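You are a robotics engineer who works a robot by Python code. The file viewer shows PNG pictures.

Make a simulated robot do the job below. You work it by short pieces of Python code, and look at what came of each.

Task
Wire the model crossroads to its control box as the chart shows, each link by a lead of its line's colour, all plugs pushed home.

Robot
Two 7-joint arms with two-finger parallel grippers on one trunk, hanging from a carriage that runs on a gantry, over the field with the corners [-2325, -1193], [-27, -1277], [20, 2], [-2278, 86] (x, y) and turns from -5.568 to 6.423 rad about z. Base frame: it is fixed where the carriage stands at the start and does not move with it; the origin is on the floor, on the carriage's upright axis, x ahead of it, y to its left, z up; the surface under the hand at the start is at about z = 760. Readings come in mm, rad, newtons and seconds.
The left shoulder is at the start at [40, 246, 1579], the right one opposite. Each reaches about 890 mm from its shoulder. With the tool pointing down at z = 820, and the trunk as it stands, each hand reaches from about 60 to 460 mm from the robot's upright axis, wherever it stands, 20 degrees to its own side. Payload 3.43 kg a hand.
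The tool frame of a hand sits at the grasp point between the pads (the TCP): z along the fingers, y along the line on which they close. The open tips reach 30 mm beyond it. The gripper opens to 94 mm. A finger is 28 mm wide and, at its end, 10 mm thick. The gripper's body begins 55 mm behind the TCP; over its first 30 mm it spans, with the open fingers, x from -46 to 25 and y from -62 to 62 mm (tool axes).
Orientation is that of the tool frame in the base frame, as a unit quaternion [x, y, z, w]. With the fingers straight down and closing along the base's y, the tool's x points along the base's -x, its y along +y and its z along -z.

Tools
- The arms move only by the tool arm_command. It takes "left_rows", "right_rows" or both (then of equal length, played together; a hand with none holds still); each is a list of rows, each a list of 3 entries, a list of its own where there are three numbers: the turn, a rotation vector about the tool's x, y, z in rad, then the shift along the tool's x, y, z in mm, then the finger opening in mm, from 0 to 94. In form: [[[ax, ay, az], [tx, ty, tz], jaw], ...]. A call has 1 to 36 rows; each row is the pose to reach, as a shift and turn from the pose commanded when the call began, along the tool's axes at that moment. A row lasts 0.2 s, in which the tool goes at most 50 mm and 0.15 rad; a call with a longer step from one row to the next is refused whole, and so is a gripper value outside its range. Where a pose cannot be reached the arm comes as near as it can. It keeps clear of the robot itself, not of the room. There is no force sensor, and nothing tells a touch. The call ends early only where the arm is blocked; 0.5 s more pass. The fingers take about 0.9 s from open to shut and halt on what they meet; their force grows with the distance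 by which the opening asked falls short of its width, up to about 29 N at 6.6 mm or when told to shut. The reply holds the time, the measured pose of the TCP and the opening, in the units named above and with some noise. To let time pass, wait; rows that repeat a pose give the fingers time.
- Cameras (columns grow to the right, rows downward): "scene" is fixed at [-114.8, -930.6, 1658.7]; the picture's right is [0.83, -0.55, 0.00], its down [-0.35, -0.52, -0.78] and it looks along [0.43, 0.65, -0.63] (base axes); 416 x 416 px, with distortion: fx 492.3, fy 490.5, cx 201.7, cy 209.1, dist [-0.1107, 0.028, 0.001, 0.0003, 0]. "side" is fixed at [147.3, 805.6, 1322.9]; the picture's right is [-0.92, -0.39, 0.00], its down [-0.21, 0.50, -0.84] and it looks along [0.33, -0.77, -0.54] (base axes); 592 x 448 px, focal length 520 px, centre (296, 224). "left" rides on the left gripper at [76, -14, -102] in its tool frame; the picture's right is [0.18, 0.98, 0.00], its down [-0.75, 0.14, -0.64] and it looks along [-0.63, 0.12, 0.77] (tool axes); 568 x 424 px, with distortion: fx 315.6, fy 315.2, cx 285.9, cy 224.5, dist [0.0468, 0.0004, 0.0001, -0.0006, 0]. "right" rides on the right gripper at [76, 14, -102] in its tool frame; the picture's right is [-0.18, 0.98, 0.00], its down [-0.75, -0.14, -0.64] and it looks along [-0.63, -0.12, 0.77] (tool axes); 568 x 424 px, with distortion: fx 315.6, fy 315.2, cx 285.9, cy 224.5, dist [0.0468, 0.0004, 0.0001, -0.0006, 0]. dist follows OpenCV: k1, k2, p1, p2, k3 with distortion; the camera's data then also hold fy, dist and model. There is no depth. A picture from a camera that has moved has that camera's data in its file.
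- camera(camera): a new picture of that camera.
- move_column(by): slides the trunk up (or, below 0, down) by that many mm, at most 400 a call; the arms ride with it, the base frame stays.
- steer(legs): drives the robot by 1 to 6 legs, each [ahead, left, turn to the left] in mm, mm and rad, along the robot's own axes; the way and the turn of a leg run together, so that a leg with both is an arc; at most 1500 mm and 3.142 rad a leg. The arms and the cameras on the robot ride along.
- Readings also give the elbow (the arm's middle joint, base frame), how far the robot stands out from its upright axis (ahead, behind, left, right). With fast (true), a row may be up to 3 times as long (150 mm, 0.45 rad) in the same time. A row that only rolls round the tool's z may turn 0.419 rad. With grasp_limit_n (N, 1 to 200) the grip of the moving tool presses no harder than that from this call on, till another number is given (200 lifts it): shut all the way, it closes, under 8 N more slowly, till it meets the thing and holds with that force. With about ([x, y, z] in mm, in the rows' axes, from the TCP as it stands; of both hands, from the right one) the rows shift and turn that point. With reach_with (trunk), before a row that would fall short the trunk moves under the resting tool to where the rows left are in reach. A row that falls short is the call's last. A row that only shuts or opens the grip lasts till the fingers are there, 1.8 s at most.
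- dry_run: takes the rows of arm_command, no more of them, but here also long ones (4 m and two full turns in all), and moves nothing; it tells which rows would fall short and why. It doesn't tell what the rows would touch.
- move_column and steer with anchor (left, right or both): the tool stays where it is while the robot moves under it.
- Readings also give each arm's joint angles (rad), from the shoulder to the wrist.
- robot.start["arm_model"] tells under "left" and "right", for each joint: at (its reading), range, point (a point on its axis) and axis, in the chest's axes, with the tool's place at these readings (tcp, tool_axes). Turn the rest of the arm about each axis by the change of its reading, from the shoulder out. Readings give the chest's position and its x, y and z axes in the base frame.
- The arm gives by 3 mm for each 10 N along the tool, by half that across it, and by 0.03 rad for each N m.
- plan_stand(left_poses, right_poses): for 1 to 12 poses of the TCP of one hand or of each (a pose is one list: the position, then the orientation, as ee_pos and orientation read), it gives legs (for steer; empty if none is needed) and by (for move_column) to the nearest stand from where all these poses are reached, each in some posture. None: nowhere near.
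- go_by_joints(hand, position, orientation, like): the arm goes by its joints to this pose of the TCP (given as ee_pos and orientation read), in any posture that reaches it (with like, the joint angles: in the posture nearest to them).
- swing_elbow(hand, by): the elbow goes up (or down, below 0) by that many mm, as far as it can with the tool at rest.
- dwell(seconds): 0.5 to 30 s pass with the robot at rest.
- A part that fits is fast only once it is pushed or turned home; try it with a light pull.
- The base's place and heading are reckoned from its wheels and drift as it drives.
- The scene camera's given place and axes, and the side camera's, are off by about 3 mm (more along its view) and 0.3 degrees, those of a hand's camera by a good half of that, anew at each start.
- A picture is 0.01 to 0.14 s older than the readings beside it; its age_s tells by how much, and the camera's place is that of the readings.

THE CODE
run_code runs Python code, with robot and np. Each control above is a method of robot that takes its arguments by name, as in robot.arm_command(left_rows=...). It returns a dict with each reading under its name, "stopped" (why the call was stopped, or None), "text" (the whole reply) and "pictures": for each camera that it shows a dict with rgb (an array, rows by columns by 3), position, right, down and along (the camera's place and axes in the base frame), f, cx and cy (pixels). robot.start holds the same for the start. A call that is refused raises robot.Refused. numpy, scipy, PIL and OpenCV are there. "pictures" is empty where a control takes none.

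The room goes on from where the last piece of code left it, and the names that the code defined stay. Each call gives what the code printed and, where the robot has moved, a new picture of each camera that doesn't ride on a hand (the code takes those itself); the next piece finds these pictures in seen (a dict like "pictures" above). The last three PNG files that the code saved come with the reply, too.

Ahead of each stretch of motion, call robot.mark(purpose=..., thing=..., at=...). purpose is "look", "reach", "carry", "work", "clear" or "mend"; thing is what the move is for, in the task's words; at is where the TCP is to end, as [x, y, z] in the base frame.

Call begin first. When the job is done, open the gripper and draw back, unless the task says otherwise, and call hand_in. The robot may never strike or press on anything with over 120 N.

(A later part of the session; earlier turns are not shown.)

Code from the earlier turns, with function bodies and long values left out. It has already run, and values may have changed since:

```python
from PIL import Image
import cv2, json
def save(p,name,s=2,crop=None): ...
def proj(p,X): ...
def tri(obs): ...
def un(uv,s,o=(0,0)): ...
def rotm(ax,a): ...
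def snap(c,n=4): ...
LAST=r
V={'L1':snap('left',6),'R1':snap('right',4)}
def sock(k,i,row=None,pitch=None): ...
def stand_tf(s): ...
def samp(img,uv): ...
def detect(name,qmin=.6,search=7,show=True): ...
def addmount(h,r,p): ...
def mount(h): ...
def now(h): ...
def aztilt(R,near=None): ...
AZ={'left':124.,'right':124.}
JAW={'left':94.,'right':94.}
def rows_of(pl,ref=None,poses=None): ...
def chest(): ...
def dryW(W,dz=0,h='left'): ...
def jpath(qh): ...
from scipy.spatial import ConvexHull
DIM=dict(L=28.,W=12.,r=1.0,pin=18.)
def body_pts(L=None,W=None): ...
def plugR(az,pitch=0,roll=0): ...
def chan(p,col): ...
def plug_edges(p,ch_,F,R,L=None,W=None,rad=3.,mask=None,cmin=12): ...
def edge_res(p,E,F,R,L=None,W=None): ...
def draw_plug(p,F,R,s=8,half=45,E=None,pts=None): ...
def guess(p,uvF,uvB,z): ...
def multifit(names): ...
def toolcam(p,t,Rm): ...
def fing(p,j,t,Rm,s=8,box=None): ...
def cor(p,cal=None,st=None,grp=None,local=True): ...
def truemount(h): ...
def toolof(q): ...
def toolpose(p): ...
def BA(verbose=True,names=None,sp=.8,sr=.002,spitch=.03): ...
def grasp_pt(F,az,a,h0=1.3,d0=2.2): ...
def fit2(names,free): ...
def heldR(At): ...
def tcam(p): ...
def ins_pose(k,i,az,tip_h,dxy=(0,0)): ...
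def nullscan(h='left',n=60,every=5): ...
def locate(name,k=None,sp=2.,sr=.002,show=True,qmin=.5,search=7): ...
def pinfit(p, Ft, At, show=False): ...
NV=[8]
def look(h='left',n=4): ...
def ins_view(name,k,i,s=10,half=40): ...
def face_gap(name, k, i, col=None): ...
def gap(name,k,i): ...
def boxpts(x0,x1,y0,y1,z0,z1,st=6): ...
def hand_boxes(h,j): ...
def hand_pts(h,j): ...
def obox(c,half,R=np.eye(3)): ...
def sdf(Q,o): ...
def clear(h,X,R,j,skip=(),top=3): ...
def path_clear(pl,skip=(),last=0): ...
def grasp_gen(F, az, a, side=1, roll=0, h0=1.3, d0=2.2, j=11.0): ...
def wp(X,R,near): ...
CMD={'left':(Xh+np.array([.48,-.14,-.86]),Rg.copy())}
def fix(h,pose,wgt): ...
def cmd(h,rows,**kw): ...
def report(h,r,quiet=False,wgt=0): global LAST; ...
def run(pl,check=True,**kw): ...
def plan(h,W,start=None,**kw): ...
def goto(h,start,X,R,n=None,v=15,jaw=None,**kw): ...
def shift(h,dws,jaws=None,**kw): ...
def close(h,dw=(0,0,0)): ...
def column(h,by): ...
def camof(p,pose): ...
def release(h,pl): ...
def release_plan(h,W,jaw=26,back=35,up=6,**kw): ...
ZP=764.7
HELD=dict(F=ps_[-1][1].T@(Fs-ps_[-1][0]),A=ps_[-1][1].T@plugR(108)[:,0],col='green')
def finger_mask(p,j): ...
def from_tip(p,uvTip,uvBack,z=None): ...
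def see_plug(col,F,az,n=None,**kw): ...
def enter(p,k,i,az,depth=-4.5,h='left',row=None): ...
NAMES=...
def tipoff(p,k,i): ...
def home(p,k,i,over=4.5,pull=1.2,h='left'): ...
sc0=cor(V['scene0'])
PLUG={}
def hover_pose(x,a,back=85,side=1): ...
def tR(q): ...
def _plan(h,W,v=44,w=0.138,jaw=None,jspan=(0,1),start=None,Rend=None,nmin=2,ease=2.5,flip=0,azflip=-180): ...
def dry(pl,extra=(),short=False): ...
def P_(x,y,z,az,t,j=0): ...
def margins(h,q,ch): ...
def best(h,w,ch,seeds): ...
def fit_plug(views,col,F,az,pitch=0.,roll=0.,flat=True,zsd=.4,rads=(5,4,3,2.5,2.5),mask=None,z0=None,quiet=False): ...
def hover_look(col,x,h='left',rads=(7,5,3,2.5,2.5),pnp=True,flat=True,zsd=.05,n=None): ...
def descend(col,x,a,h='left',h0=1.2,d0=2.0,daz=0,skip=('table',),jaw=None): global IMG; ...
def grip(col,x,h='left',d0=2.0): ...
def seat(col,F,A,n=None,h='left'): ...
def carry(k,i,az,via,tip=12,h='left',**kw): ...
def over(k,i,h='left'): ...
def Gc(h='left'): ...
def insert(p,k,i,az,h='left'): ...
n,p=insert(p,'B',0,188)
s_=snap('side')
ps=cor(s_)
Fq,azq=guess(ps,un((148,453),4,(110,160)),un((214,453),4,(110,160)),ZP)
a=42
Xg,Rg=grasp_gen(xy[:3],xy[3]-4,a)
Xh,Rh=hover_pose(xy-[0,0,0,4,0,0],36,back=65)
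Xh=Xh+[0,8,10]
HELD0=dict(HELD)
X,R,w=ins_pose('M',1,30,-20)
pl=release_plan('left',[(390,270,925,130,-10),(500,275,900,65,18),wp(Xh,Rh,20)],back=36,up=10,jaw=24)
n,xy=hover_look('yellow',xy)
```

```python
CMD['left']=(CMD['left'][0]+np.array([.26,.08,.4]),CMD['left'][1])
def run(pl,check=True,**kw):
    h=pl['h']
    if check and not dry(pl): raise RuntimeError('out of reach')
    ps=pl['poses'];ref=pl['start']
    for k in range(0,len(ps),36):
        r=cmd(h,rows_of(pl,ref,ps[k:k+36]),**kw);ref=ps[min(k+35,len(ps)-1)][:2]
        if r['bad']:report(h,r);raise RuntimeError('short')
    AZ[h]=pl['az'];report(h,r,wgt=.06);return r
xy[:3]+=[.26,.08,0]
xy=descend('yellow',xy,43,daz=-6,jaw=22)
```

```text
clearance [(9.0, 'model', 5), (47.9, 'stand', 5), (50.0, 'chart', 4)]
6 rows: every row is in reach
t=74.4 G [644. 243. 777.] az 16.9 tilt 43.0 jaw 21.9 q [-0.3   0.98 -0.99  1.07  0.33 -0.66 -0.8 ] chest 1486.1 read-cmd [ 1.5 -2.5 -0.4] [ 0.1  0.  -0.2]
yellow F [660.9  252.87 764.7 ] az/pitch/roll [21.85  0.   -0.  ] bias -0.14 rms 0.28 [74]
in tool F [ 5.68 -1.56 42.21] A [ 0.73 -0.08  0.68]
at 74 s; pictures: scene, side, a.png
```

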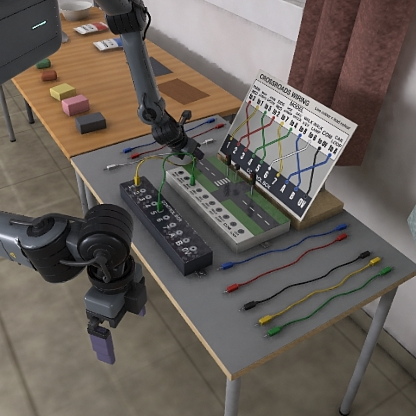

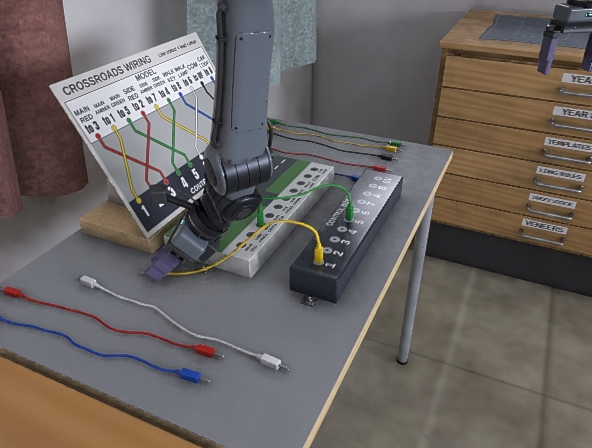

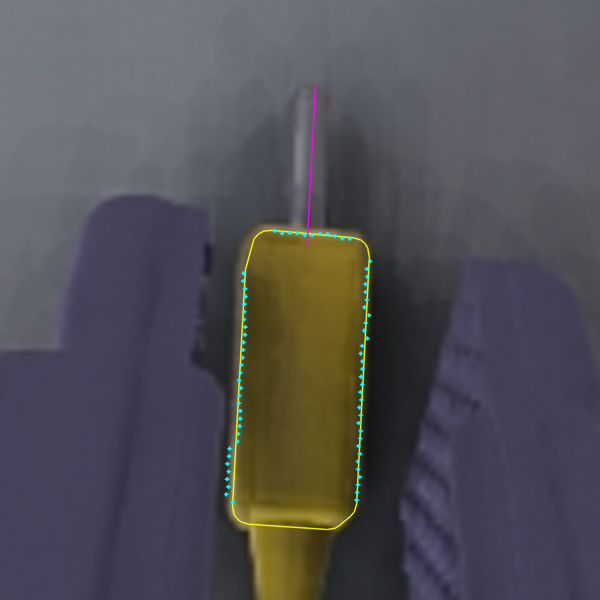

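```python
def path_clear(pl,skip=(),first=0):
    best={}
    for n_,(X,R,j) in enumerate(pl['poses']):
        if n_<first:continue
        for d,k in clear(pl['h'],X,R,max(j,11),skip):
            if d<best.get(k,(999,))[0]:best[k]=(d,n_)
    o=sorted(((v[0],k,v[1]) for k,v in best.items()))[:4];print('clearance',o);return o[0][0]
def carry(k,i,az,via,tip=12,h='left',**kw):
    X,R,w=ins_pose(k,i,az,tip);pl=plan(h,list(via)+[w],Rend=R,**kw)
    print('at home',clear(h,X-[0,0,tip+16],R,19,skip=('model','box')));assert path_clear(pl,first=1)>4
    robot.mark(purpose='carry',thing='%s lead to %s'%(HELD['col'],NAMES[k][i]),at=[float(a) for a in X])
    if not dry(pl,[(X-[0,0,tip+21],R,0)]):raise RuntimeError('out of reach')
    run(pl,check=False);return over(k,i,h)
grip('yellow',xy);save(np.array(Image.open('a.png'))[:,600:],'b.png',1)
assert 10<LAST['left_grip_width']<12
n,p=carry('M',1,22,[(630,240,825,17,30),(590,175,860,20,-22)])
s_=snap('side');save(s_,'c.png',3,(110,130,370,330))
```

```text
t=75.4 G [645. 244. 778.] az 16.9 tilt 43.0 jaw 11.1 q [-0.3   0.98 -0.99  1.07  0.33 -0.65 -0.8 ] chest 1486.1 read-cmd [ 1.3 -1.6  0.6] [ 0.1  0.  -0.2]
seat [-0.42 -0.07 -0.  ] {'F': array([ 5.2 , -0.07, 41.76]), 'A': array([ 0.73, -0.  ,  0.68]), 'col': 'yellow'} tip corner behind face 1.6
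at home [(11.0, 'M2'), (14.8, 'M2c'), (19.2, 'chart')]
clearance [(20.6, 'M2c', 13), (22.4, 'M2', 13), (30.1, 'table', 1), (30.2, 'model', 13)]
14 rows: every row is in reach
t=78.8 G [535. 123. 847.] az 21.5 tilt -46.8 jaw 11.1 q [ 0.48  0.87 -1.8   0.4  -0.93  1.26 -0.73] chest 1485.0 read-cmd [-2.6 -0.7  1.5] [ 0.  -0.2 -0.5]
L36 M0 M1 M2 M3 M4 M5 M6 M7 M8 M9  corr [ 1.33  0.5  -0.07] [-0.   -0.    0.06] rms 0.11
pnp-cmd [-1.08 -0.15  1.34]
tip - socket [-1.15  0.01 13.35] lean deg [0.19 0.02]
at 79 s; pictures: scene, side, b.png, a.png, c.png
```

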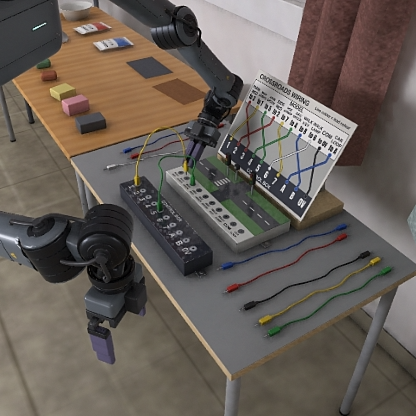

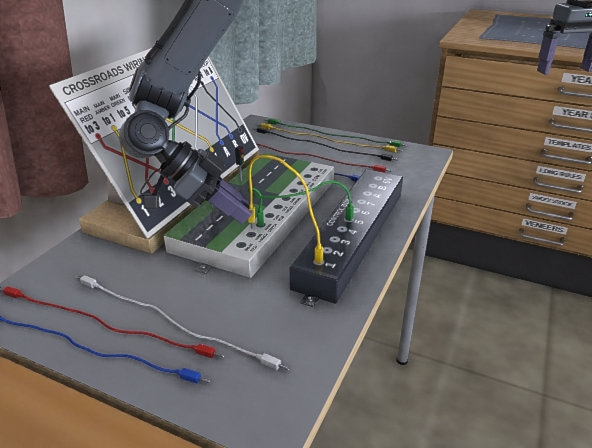

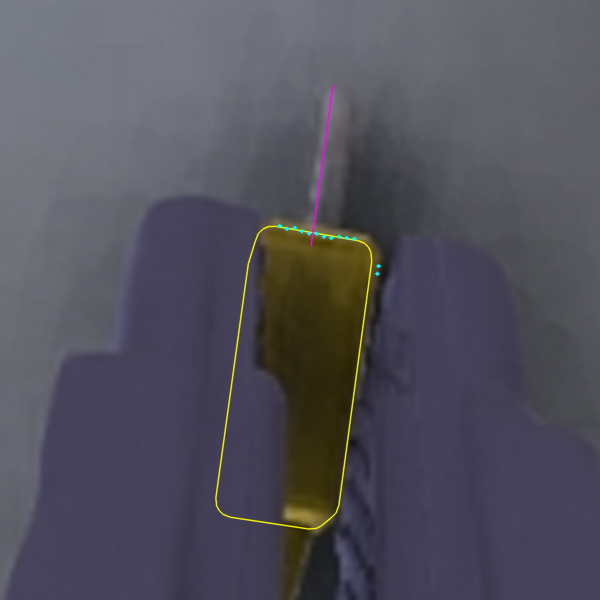

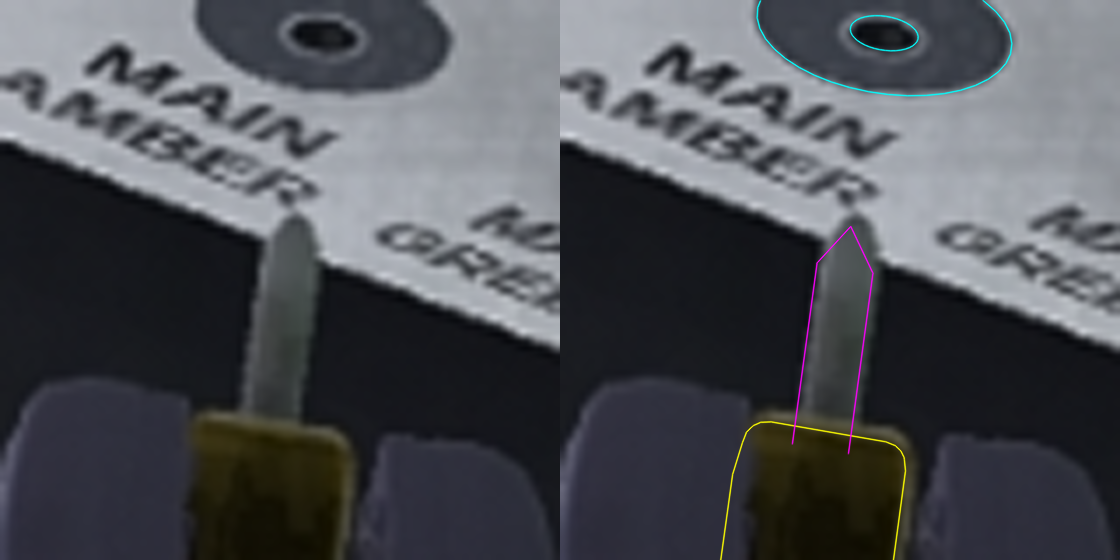

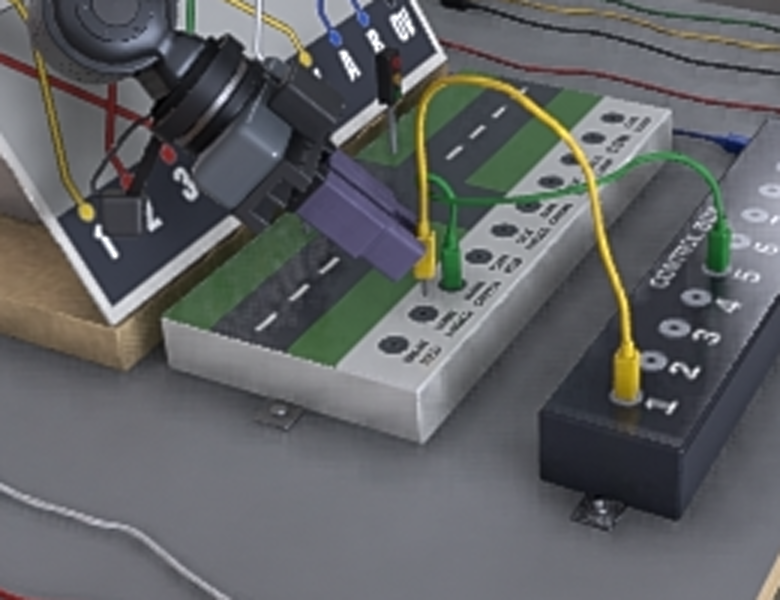

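```python
def nudge(along=0,lat=0,depth=0,h='left'):
    t,_=truemount(h);d=HELD['F']+8*HELD['A']-t;d/=np.linalg.norm(d);HELD['F']=HELD['F']+HELD['A']*along+[0,lat,0]+d*depth;HELD['F'][1]-=d[1]*depth*0
def side_check(p,k,i,s_=None,cam='side'):
    s_=s_ or snap(cam,8);ps=cor(s_);Xt,Rt=toolof(p);Fw=Xt+Rt@HELD['F'];Rw=Rt@heldR(HELD['A']);c=proj(ps,Fw)[0];hf=18;s=16;x0,y0=int(c[0]-hf),int(c[1]-hf)
    im=cv2.resize(s_['rgb'][y0:y0+2*hf,x0:x0+2*hf],None,fx=s,fy=s,interpolation=cv2.INTER_CUBIC);im2=im.copy()
    T_=lambda uv:np.round(((np.atleast_2d(uv)-[x0,y0]+.5)*s-.5)*16).astype(np.int32)
    uv=proj(ps,Fw+body_pts()@Rw.T);cv2.polylines(im2,[T_(uv[ConvexHull(uv).vertices])],True,(0,255,255),1,cv2.LINE_AA,4)
    cv2.polylines(im2,[T_(proj(ps,[Fw-Rw[:,0]*40,Fw+Rw[:,0]*16]))],False,(255,0,255),1,cv2.LINE_AA,4)
    th=np.linspace(0,2*np.pi,40);cv2.polylines(im2,[T_(proj(ps,sock(k,i)+9*np.c_[np.cos(th),np.sin(th),0*th]))],True,(0,255,255),1,cv2.LINE_AA,4)
    print('mm per zoomed px %.3f'%(np.linalg.norm(Fw-ps['position'])/ps['f']/s));return np.hstack([im,im2])
nudge(.55,.35);save(side_check(p,'M',1),'a.png',1)
```

```text
mm per zoomed px 0.111
at 79 s; pictures: a.png
```

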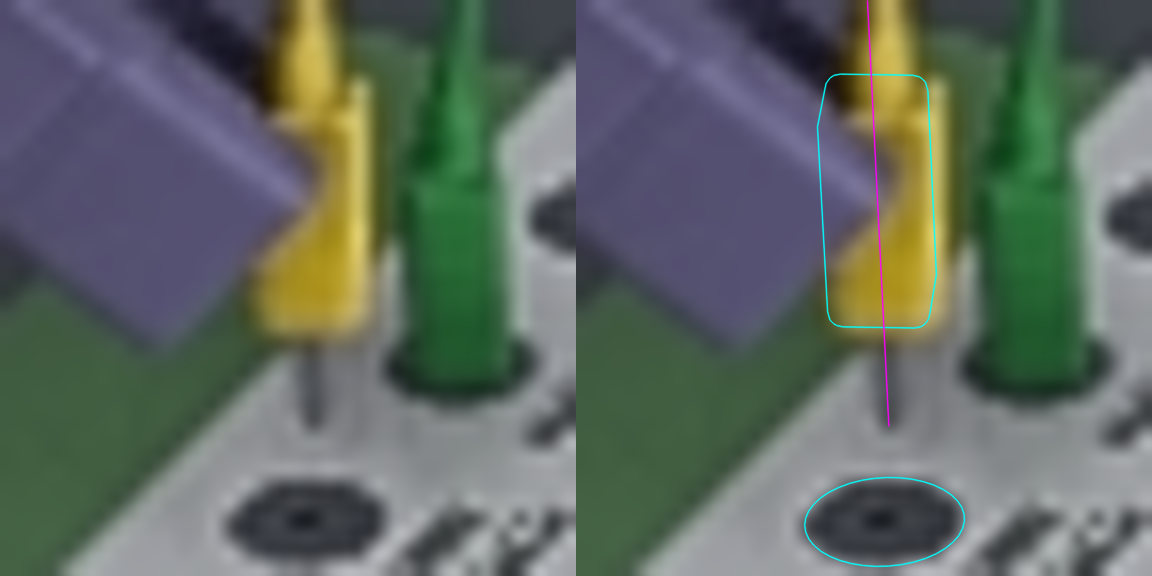

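```python
def repitch(deg):
    tip=HELD['F']+DIM['pin']*HELD['A'];HELD['A']=rotm((0,1,0),np.radians(deg))@HELD['A'];HELD['F']=tip-DIM['pin']*HELD['A']
repitch(1.8);nudge(depth=.35);print(HELD)
n,p=insert(p,'M',1,22)
```

```text
{'F': array([ 5.12,  0.31, 42.83]), 'A': array([ 0.75, -0.  ,  0.66]), 'col': 'yellow'}
t=80.0 G [539. 124. 830.] az 22.3 tilt -48.9 jaw 11.1 q [ 0.42  0.79 -1.93  0.26 -0.54  1.44 -0.39] chest 1484.8 read-cmd [-0.5 -0.4  0.5] [-0.1 -0.1  0.1]
L37 M0 M1 M2 M3 M4 M5 M6 M7 M8 M9  corr [0.02 0.64 0.7 ] [-0.02  0.    0.03] rms 0.14
tip - socket [-0.01  0.03 -3.78] lean deg [-0.02 -0.15]
t=81.3 G [538. 123. 819.] az 22.4 tilt -49.2 jaw 11.1 q [ 0.34  0.77 -1.94  0.21 -0.06  1.48  0.03] chest 1484.2 read-cmd [-0.7 -0.6  5.7] [-0.3  0.2  0.2]
L38 M0 M3 M4 M5 M6 M7 M8 M9  corr [ 0.19  0.87 -0.53] [-0.01 -0.    0.03] rms 0.20
tip - socket [ -0.27  -0.12 -15.87] lean deg [-0.3  -0.33]
profile -1.5:70,67,61 -1.2:59,56,48 -0.9:43,39,30 -0.6:37,33,22 -0.3:41,37,25 0.0:48,44,30 0.3:46,42,27 0.6:36,31,15 0.9:27,23,6 1.2:25,21,2 1.5:26,22,3 1.8:27,24,4
t=82.3 G [538. 125. 818.] az 22.3 tilt -48.8 jaw 11.1 q [ 0.37  0.83 -1.96  0.33 -0.03  1.41  0.05] chest 1484.5 read-cmd [-1.   0.6 -0.7] [-0.1 -0.1  0.2]
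L39 M0 M3 M4 M5 M6 M7 M8  corr [ 0.16 -0.59 -0.06] [-0.02  0.    0.08] rms 0.11
tip - socket [ -0.4   -0.16 -15.92] lean deg [-0.  -0.1]
profile -1.5:66,63,55 -1.2:54,50,41 -0.9:39,35,24 -0.6:34,30,19 -0.3:38,33,21 0.0:44,40,27 0.3:43,39,25 0.6:34,30,15 0.9:27,23,6 1.2:24,20,3 1.5:25,21,3 1.8:27,22,4
rose under the pull -0.05
at 82 s; pictures: scene, side, a.png
```

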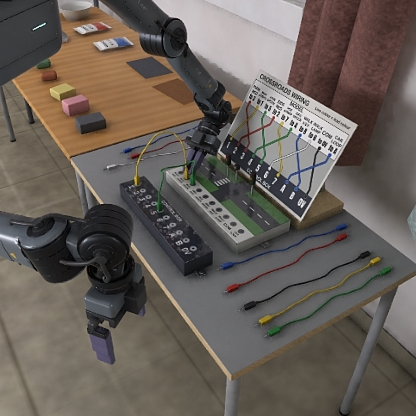

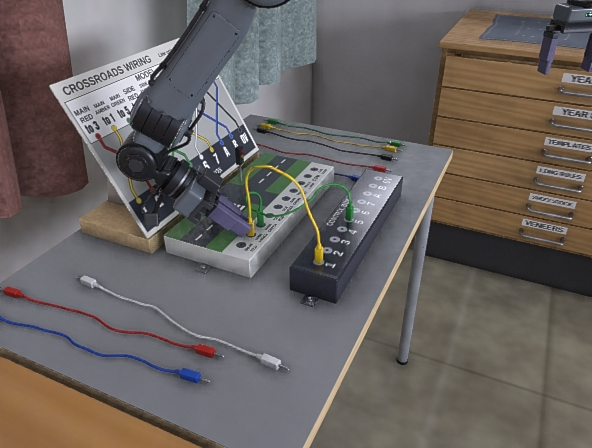

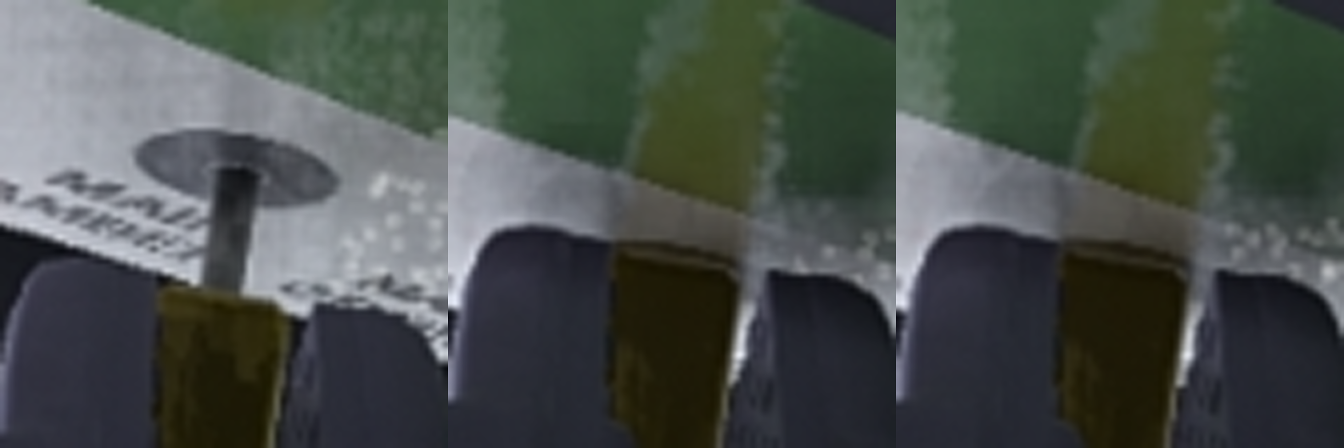

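```python
xr=PLUG['Rredf'];a=55;dz=165
Xg,Rg=grasp_gen(xr[:3],xr[3],a);Xh,Rh=hover_pose(xr,a-5,back=75);print(clear('left',Xg,Rg,24,skip=('table',)))
pl=release_plan('left',[(600,60,945,10,-15),(640,-160,985,2,25),wp(Xh+[0,0,dz],Rh,0)],back=30,up=14,jaw=24);path_clear(pl,skip=('M1',),first=1)
z_=lambda z:z+dz-240
dry(pl,[(Xg+[0,0,dz],Rg,24),P_(600,-290,z_(1090),50,20),P_(520,-230,z_(1090),110,-20),P_(495,-120,z_(1075),135,-35),P_(440,-10,z_(975),145,-35),P_(368,124,z_(860),155,-35),P_(368,124,z_(825),155,-35)])
```

```text
[(33.2, 'chart'), (37.1, 'stand'), (46.0, 'model')]
clearance [(11.8, 'chart', 1), (31.5, 'model', 1), (32.3, 'M2c', 1), (43.7, 'post1', 4)]
18 rows: every row is in reach
at 82 s; pictures: scene, side
```

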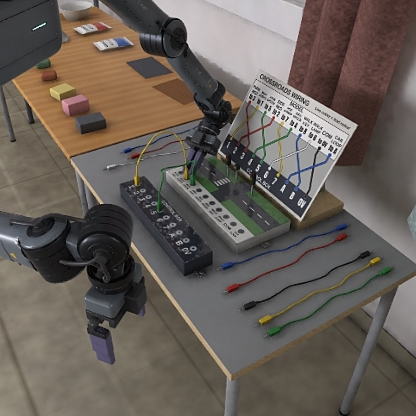

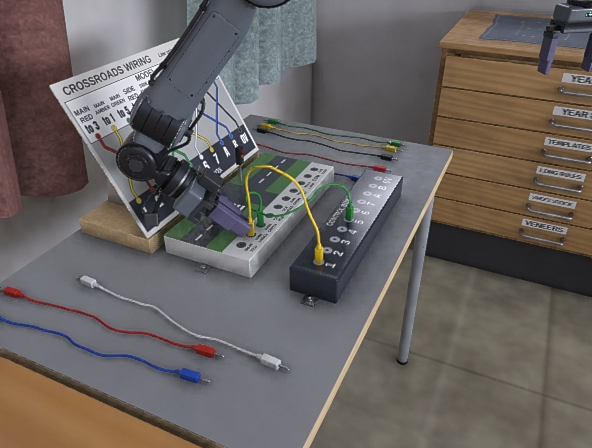

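```python
pl=release_plan('left',[(595,60,945,10,-15),(640,-160,985,2,25),wp(Xh+[0,0,dz],Rh,0)],back=24,up=22,jaw=24);path_clear(pl,skip=('M1',),first=1)
robot.mark(purpose='reach',thing='red lead, first plug',at=[float(a) for a in Xg])
release('left',pl);n=look();p=locate(n,qmin=.7);print(toolof(p)[0]-CMD['left'][0])
def column(h,by):
    z0=LAST['chest position'][2];r=robot.move_column(by=by)
    if r['stopped']:print('!!',r['text'])
    d=r['chest position'][2]-z0;print('chest moved',round(d,1))
    for k in CMD:CMD[k]=(CMD[k][0]+[0,0,d],CMD[k][1])
    report(h,r,wgt=.06);return r
column('left',-dz);n,xr=hover_look('red',xr)
```

```text
clearance [(16.7, 'chart', 1), (30.0, 'M2c', 1), (33.4, 'M2', 1), (48.6, 'post1', 4)]
18 rows: every row is in reach
t=87.2 G [ 697. -308. 1002.] az -2.1 tilt 50.0 jaw 23.9 q [ 1.3   0.57 -2.03  1.23 -1.   -0.89  0.1 ] chest 1482.4 read-cmd [ 2.8  0.5 -0.8] [0.1 0.  0.4]
no sockets
[ 2.67  0.44 -0.8 ]
chest moved -161.1
t=89.8 G [ 695. -307.  838.] az -2.1 tilt 49.8 jaw 23.9 q [ 1.31  0.56 -2.05  1.22 -0.99 -0.88  0.11] chest 1321.3 read-cmd [ 1.4  1.6 -3.5] [0.  0.2 0.3]
red F [ 771.65 -314.14  764.7 ] az/pitch/roll [-2.97 -0.   -0.  ] bias 0.07 rms 0.16 [53]
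at 90 s; pictures: scene, side, a.png
```

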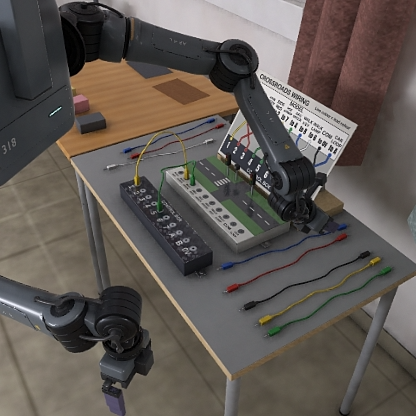

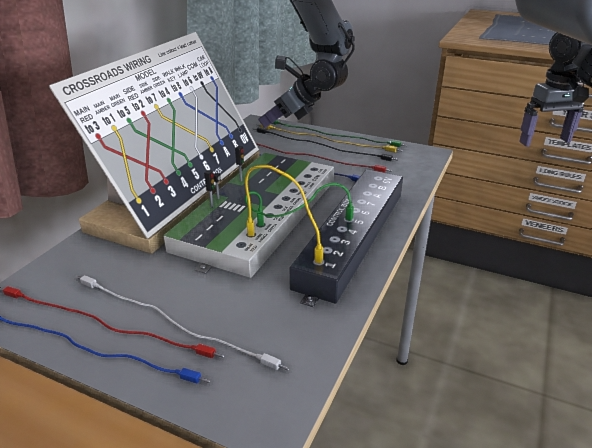

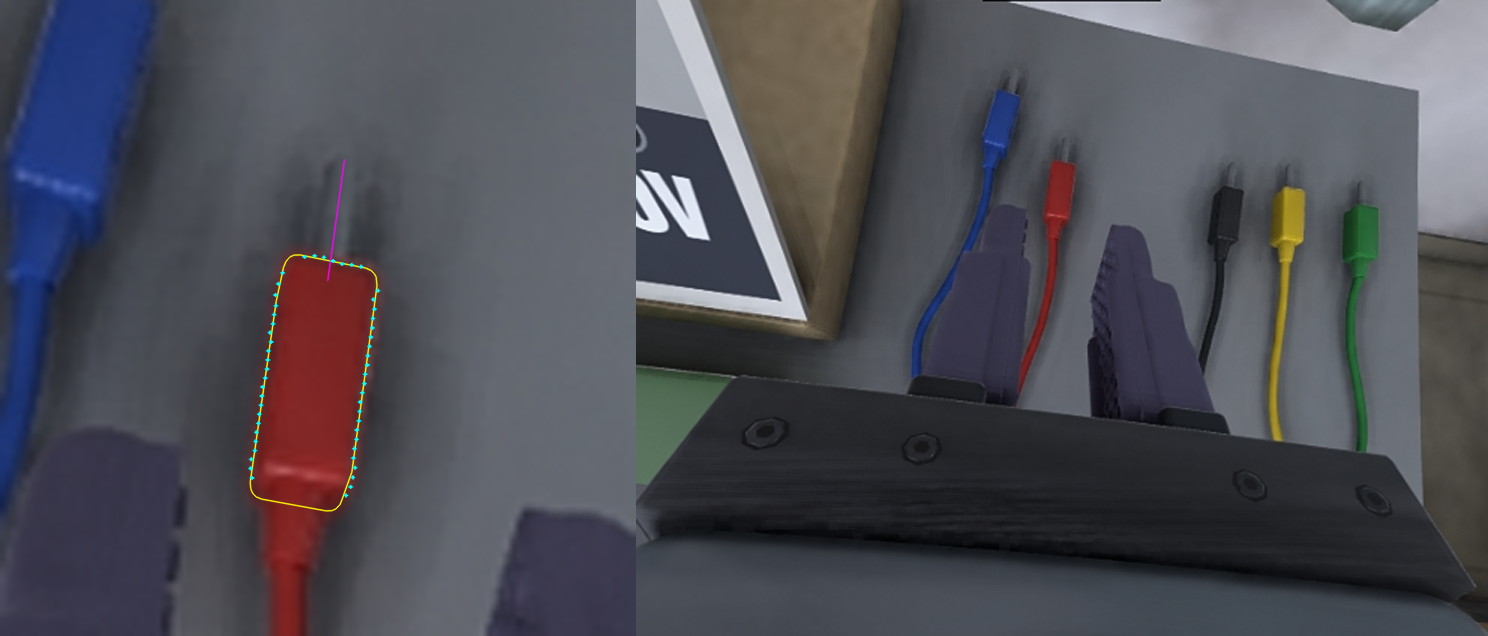

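```python
def constellation(n,keys,h='left'):
    p=camof(V[n],CMD[h]);A=[];B=[]
    for k in keys:
        x_,E_=fit_plug([p],k[1:-1],PLUG[k][:3].copy(),PLUG[k][3],zsd=.05,rads=(7,5,3,2.5),quiet=True,mask=finger_mask(V[n],JAW[h]))
        c=lambda x:(x[:3]-plugR(x[3])[:,0]*13)[:2];A.append(c(x_));B.append(c(PLUG[k]));print(k,x_[:4],A[-1]-B[-1],len(E_[0]))
    A=np.array(A);B=np.array(B);a=A-A.mean(0);b=B-B.mean(0);s=np.sqrt((b*b).sum()/(a*a).sum());H=p['position'][2]-ZP
    print('scale %.4f  camera height should change by %.1f'%(s,(s-1)*H))
ks=['Rbluef','Rredf','Rblackf','Ryellowf','Rgreenf'];constellation(n,ks)
for k in ks:
    vs=[sc0]+([cor(V['side2'])] if k not in('Rbluef','Rredf') else [])+([cor(V['R0'])] if k not in('Rbluef','Rredf') else [cor(V['L1'])])+[cor(V['L25'])]*(k!='Rbluef')
    PLUG[k]=fit_plug(vs,k[1:-1],PLUG[k][:3].copy(),PLUG[k][3],zsd=.05,rads=(2,2),quiet=True)[0]
constellation(n,ks)
```

```text
Rbluef [ 802.94 -284.83  764.7    -9.42] [ 2.83 -1.3 ] 54
Rredf [ 771.66 -314.14  764.7    -2.96] [ 1.7  -1.74] 53
Rblackf [ 771.06 -399.03  764.7    -5.51] [ 0.83 -1.78] 53
Ryellowf [ 774.81 -431.29  764.71   -1.37] [ 0.12 -2.14] 54
Rgreenf [ 771.02 -471.34  764.7    -2.66] [ 0.63 -3.01] 54
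scale 0.9912  camera height should change by -1.9
Rbluef [ 802.94 -284.83  764.71   -9.41] [ 2.17 -1.14] 54
Rredf [ 771.65 -314.13  764.71   -2.95] [ 0.81 -1.36] 53
Rblackf [ 771.05 -399.03  764.71   -5.5 ] [ 0.67 -1.94] 53
Ryellowf [ 774.81 -431.29  764.71   -1.37] [ 0.47 -2.17] 54
Rgreenf [ 771.02 -471.34  764.71   -2.67] [ 0.21 -2.74] 54
scale 0.9907  camera height should change by -2.0
at 90 s; pictures: none, as the robot has not moved
```

```python
CMD['left']=(CMD['left'][0]+[0,0,-2.2],CMD['left'][1])
n,xr=hover_look('red',xr,n=n)
xr=descend('red',xr,55,jaw=22)
constellation('L%d'%NV[0],ks)
```

```text
red F [ 770.43 -313.93  764.7 ] az/pitch/roll [-2.94 -0.   -0.  ] bias -0.00 rms 0.15 [54]
clearance [(33.6, 'chart', 5), (37.0, 'stand', 5), (46.5, 'model', 5)]
6 rows: every row is in reach
t=91.7 G [ 755. -310.  774.] az -2.6 tilt 54.8 jaw 22.1 q [ 1.15  0.41 -2.17  0.78 -0.67 -0.76 -0.09] chest 1321.3 read-cmd [ 3.1  2.4 -3.4] [0.1 0.2 0.4]
red F [ 770.56 -314.31  764.7 ] az/pitch/roll [-3.12  0.   -0.  ] bias -0.24 rms 0.17 [73]
in tool F [ 0.18  0.54 42.09] A [0.57 0.   0.82]
Rbluef [ 801.73 -284.54  764.7    -9.51] [ 0.97 -0.83] 78
Rredf [ 770.56 -314.31  764.71   -3.1 ] [-0.28 -1.49] 73
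Rblackf [ 769.83 -399.22  764.71   -5.58] [-0.55 -2.12] 79
Ryellowf [ 773.61 -431.32  764.71   -1.47] [-0.73 -2.18] 83
Rgreenf [ 769.94 -471.55  764.71   -2.98] [-0.87 -2.88] 41
scale 0.9893  camera height should change by -1.5
at 92 s; pictures: scene, side, a.png
```

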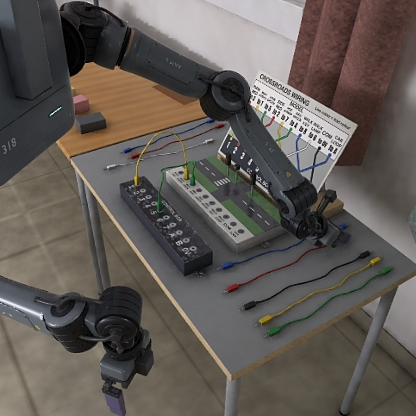

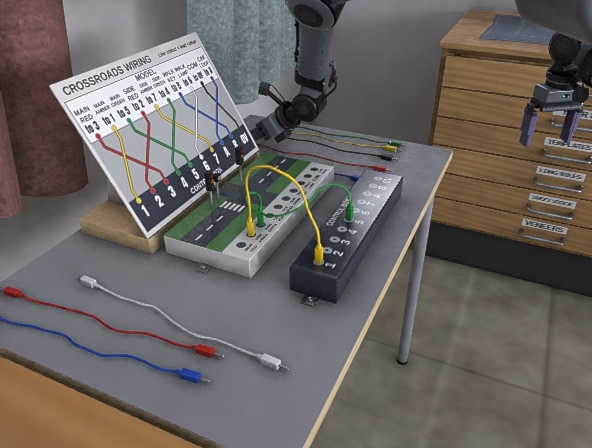

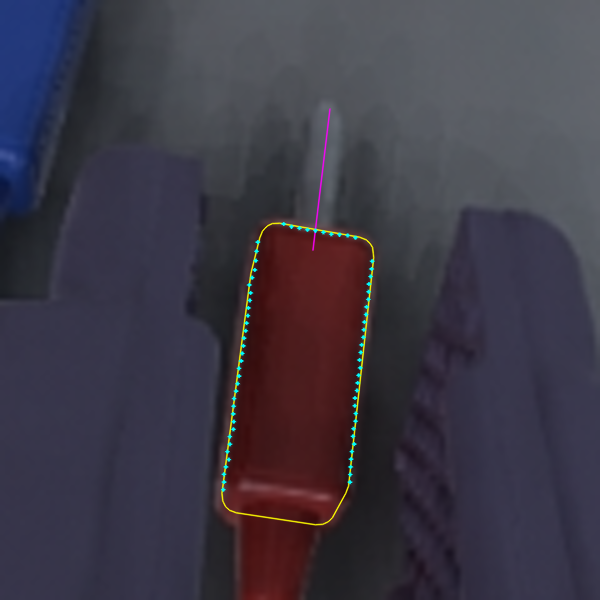

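```python
CMD['left']=(CMD['left'][0]+[0,0,-1.4],CMD['left'][1]);n='L%d'%NV[0]
xr,E=fit_plug([camof(V[n],CMD['left'])],'red',xr[:3].copy(),xr[3],zsd=.05,mask=finger_mask(V[n],22),rads=(4,3,2.5))
def grip(col,x,h='left',d0=2.0,up=0):
    Xt,Rt=CMD[h];u=np.cross(Rt[:,1],[0,0,1.]);u*=np.sign(u@plugR(x[3])[:,0]);u/=np.linalg.norm(u)
    Cc=x[:3]-plugR(x[3])[:,0]*18;lat=np.clip((Cc-Xt)@Rt[:,1],-4,4);fw=np.clip((Cc+18*u-(Xt+Rt@[14,0,30]))@u-d0,-3,3)
    close(h,Rt[:,1]*lat+u*fw+[0,0,up]);Xt,Rt=CMD[h];n=seat(col,Rt.T@(Cc+18*u-Xt),Rt.T@u,h=h)
    assert 10<LAST[h+'_grip_width']<12;return n
def column(h,by):
    z0=LAST['chest position'][2];r=robot.move_column(by=by)
    if r['stopped']:print('!!',r['text'])
    print('chest moved',round(r['chest position'][2]-z0,1))
    for k in CMD:CMD[k]=(CMD[k][0]+[0,0,by],CMD[k][1])
    report(h,r,wgt=.15);return r
grip('red',xr,up=.9);constellation('L%d'%NV[0],['Rbluef','Rblackf','Ryellowf','Rgreenf'])
X,R,w=ins_pose('B',1,155,12)
robot.mark(purpose='carry',thing='red lead to socket 2',at=[float(a) for a in X])
column('left',240)
pl=plan('left',[(610,-300,1085,50,20),(520,-245,1090,110,-20),(495,-135,1075,135,-35)],v=30);path_clear(pl);run(pl)
s_=snap('side');c_=snap('scene');save(s_,'b.png',3,(170,0,450,290))
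```

```text
red F [ 769.88 -314.14  764.7 ] az/pitch/roll [-3.13  0.   -0.  ] bias -0.33 rms 0.18 [73]
t=92.6 G [ 754. -312.  776.] az -2.7 tilt 54.9 jaw 11.0 q [ 1.15  0.41 -2.17  0.79 -0.67 -0.76 -0.09] chest 1321.3 read-cmd [ 2.1  1.4 -1. ] [0.1 0.1 0.2]
seat [-0.17 -0.09 -0.  ] {'F': array([ 0.51, -0.09, 41.69]), 'A': array([ 0.57, -0.  ,  0.82]), 'col': 'red'} tip corner behind face 1.8
Rbluef [ 800.65 -285.72  764.7    -9.61] [-0.11 -1.99] 79
Rblackf [ 769.21 -398.85  764.71   -5.41] [-1.17 -1.78] 78
Ryellowf [ 772.93 -430.75  764.71   -1.69] [-1.41 -1.56] 83
Rgreenf [ 769.37 -470.49  764.71   -2.73] [-1.44 -1.88] 43
scale 0.9998  camera height should change by -0.0
chest moved 236.0
t=96.1 G [ 754. -312. 1015.] az -2.6 tilt 55.0 jaw 11.0 q [ 1.16  0.42 -2.17  0.8  -0.68 -0.76 -0.08] chest 1557.3 read-cmd [ 2.7  1.3 -1.6] [0.  0.  0.3]
clearance [(81.4, 'chart', 0), (220.8, 'stand', 0), (230.5, 'post3', 23), (241.1, 'model', 0)]
24 rows: every row is in reach
t=101.4 G [ 497. -135. 1075.] az 135.1 tilt -35.1 jaw 11.0 q [ 0.65  1.37 -1.7   2.21  0.14 -0.95  1.65] chest 1557.1 read-cmd [ 1.7  0.3 -0.2] [ 0.  -0.2  0.1]
at 101 s; pictures: scene, side, a.png, b.png
```

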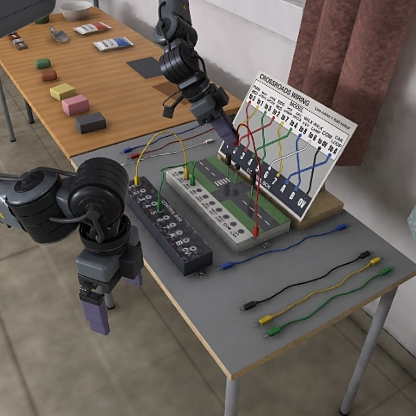

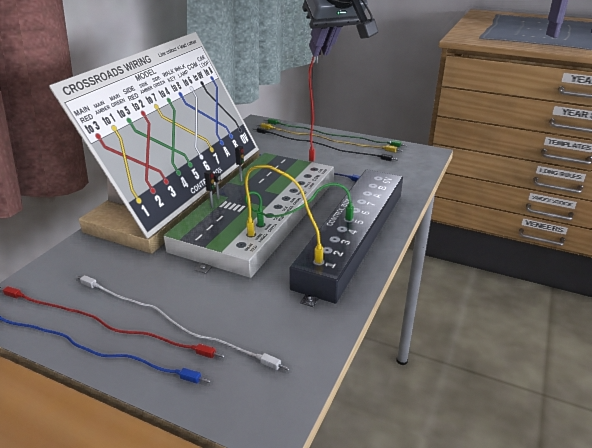

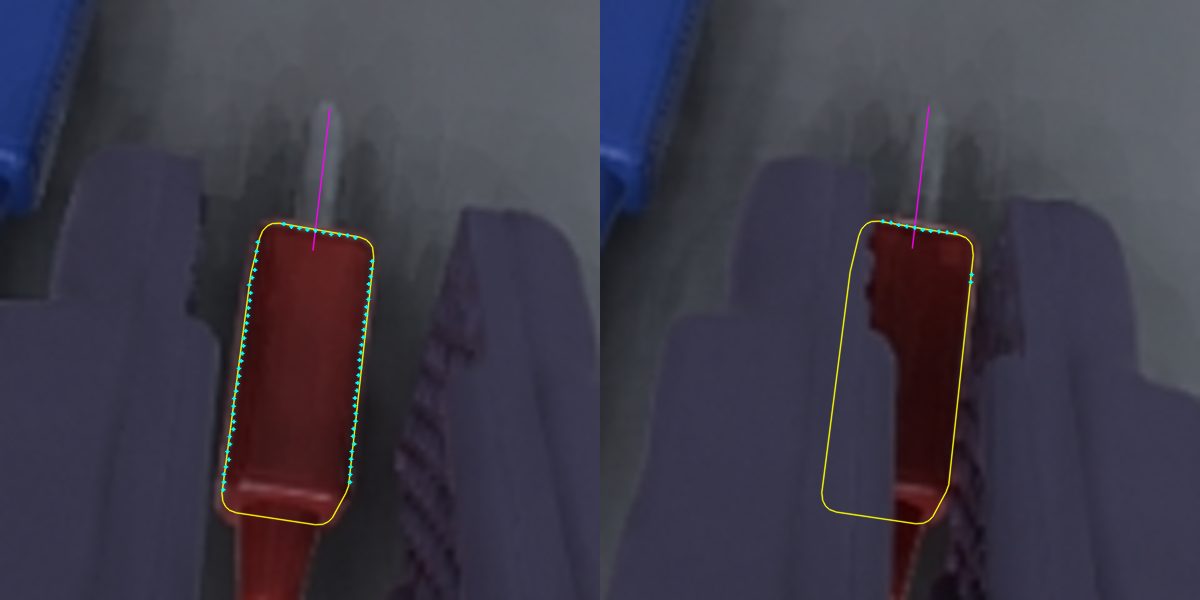

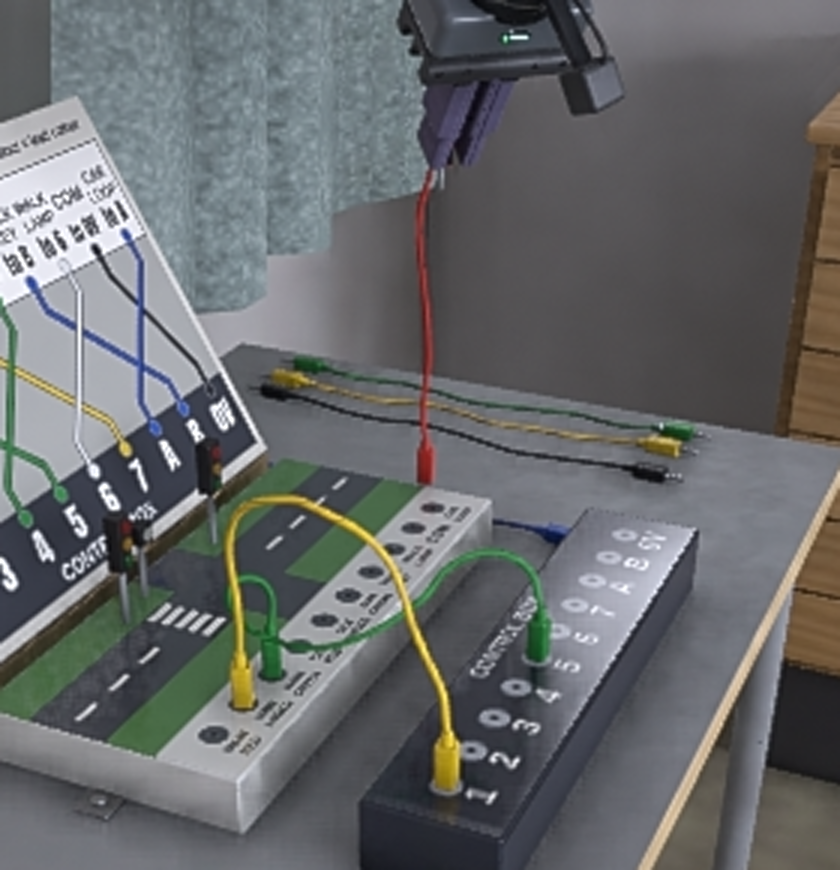

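```python
def cog(p,col,uv,r=8):
    C=chan(p,col);x0,y0=int(uv[0]),int(uv[1]);w=np.clip(C[y0-r:y0+r+1,x0-r:x0+r+1]-.5*C[y0-r:y0+r+1,x0-r:x0+r+1].max(),0,None);yy,xx=np.mgrid[y0-r:y0+r+1,x0-r:x0+r+1];return np.array([(w*xx).sum(),(w*yy).sum()])/w.sum()
ps,pc=cor(s_),cor(c_);print(tri([(ps,un((426,464),3,(170,0))),(pc,(255.5,231.5))]))
print(tri([(ps,un((421,215),3,(170,0))),(pc,(249,143))]))
save(c_,'a.png',6,(200,90,300,260))
```

```text
(array([ 534.72, -205.6 ,  814.81]), [array([0.1, 0. ]), array([ 0., -0.])])
(array([ 530.75, -145.06, 1035.64]), [array([-5.6, -7.4]), array([-4.1,  6.2])])
at 101 s; pictures: a.png
```

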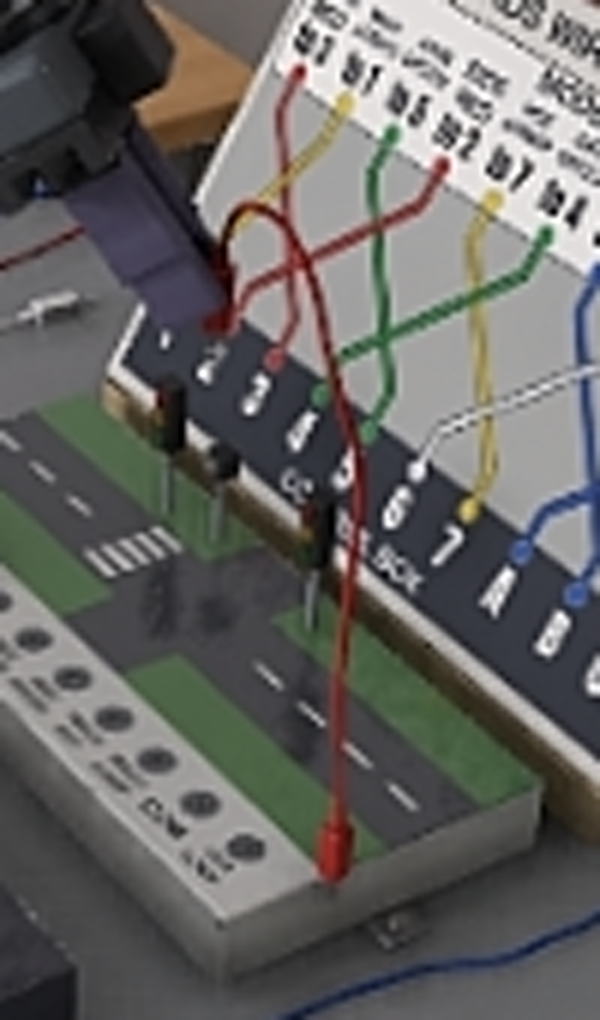

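```python
n,p=carry('B',1,158,[(510,-125,1108,135,-35),(522,-95,1104,135,-35),(505,-62,1074,136,-35),(462,-2,1044,140,-35),(425,54,984,146,-35),(392,100,916,153,-35)],v=28)
s_=snap('side');save(s_,'b.png',4,(190,130,410,310))
```

```text
at home [(5.2, 'B0c'), (7.0, 'B0'), (52.0, 'table')]
clearance [(11.6, 'B0', 18), (15.2, 'B0c', 18), (30.5, 'box', 18), (87.7, 'B4c', 14)]
19 rows: every row is in reach
t=105.6 G [368. 129. 854.] az 158.0 tilt -35.2 jaw 11.0 q [-0.04  0.82 -1.96  1.41  1.16 -0.84  1.68] chest 1558.1 read-cmd [ 0.6  0.1 -1.3] [-0.  -0.2  0. ]
L44 B0 B1 B2 B3 B4 B5  corr [1.28 0.45 0.76] [ 0.   -0.   -0.02] rms 0.10
pnp-cmd [ 1.89  0.59 -0.49]
tip - socket [ 2.08  0.56 11.5 ] lean deg [ 0.18 -0.04]
at 106 s; pictures: scene, side, a.png, b.png
```

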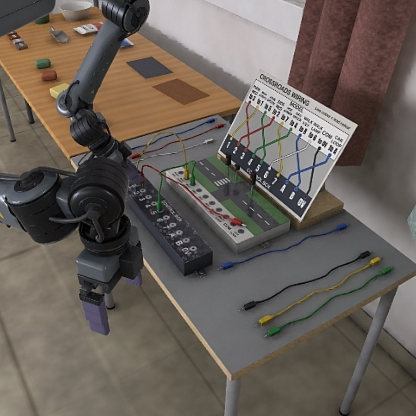

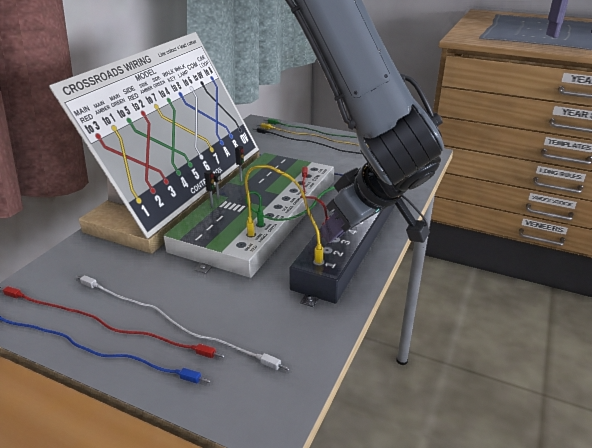

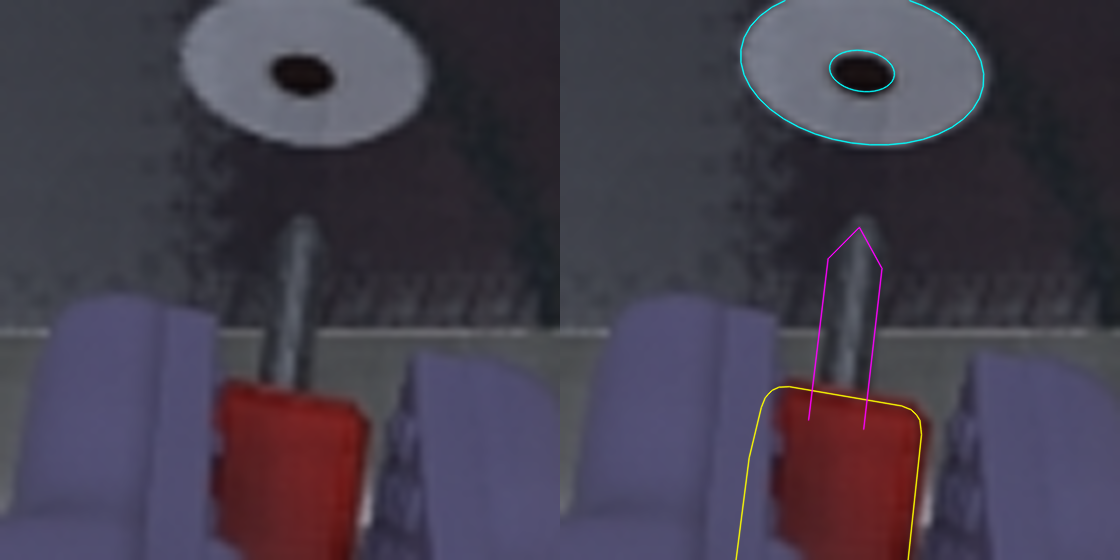

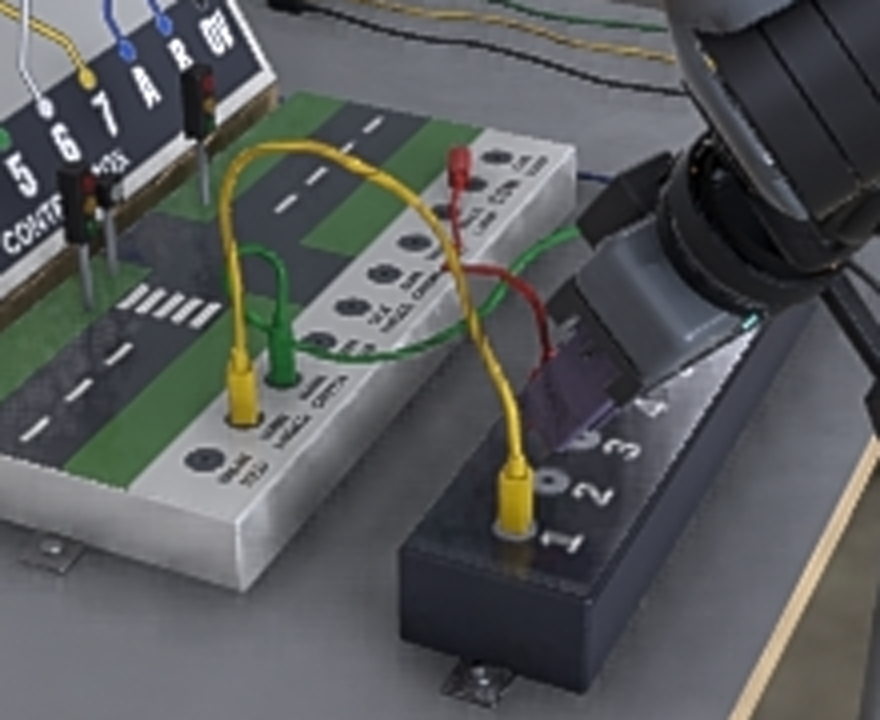

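```python
nudge(.55,.25)
n,p=insert(p,'B',1,158)
s_=snap('side');c_=snap('scene');save(c_,'b.png',7,(170,160,290,260))
```

```text
t=106.7 G [368. 127. 839.] az 158.0 tilt -34.7 jaw 11.0 q [-0.05  0.8  -1.94  1.35  1.1  -0.82  1.74] chest 1558.1 read-cmd [ 1.2 -0.9 -0.6] [-0.2  0.3  0. ]
L45 B0 B1 B2 B3 B4 B5  corr [0.4  1.21 0.68] [-0.04  0.   -0.05] rms 0.12
tip - socket [ 0.48 -0.14 -4.34] lean deg [-0.4  -0.22]
t=107.9 G [368. 129. 828.] az 158.0 tilt -35.2 jaw 11.0 q [-0.04  0.76 -1.95  1.28  1.07 -0.82  1.78] chest 1558.3 read-cmd [0.6 0.7 4.4] [-0.6 -0.1 -0. ]
L46 B0 B2 B3 B4 B5  corr [ 0.1   0.09 -0.43] [ 0.02 -0.   -0.03] rms 0.03
tip - socket [  0.41  -0.07 -16.41] lean deg [-0.   -0.53]
profile -1.5:56,49,57 -1.2:54,48,56 -0.9:53,47,55 -0.6:53,46,53 -0.3:55,45,52 0.0:63,47,53 0.3:75,49,55 0.6:77,41,45 0.9:75,28,31 1.2:77,21,23 1.5:82,21,22 1.8:89,25,26
t=108.6 G [368. 128. 827.] az 157.9 tilt -34.9 jaw 11.0 q [-0.04  0.77 -1.94  1.29  1.06 -0.82  1.78] chest 1557.8 read-cmd [ 0.7  0.1 -1.7] [-0.3  0.2 -0.1]
L47 B0 B2 B3 B4 B5  corr [0.28 0.45 0.34] [-0.04  0.   -0.01] rms 0.05
tip - socket [  0.47  -0.09 -16.39] lean deg [-0.22 -0.28]
profile -1.5:57,50,58 -1.2:55,49,56 -0.9:53,48,55 -0.6:52,46,54 -0.3:54,45,53 0.0:60,46,52 0.3:72,50,55 0.6:81,47,52 0.9:79,34,37 1.2:79,25,27 1.5:83,22,23 1.8:89,24,25
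rose under the pull 0.02
at 109 s; pictures: scene, side, a.png, b.png
```

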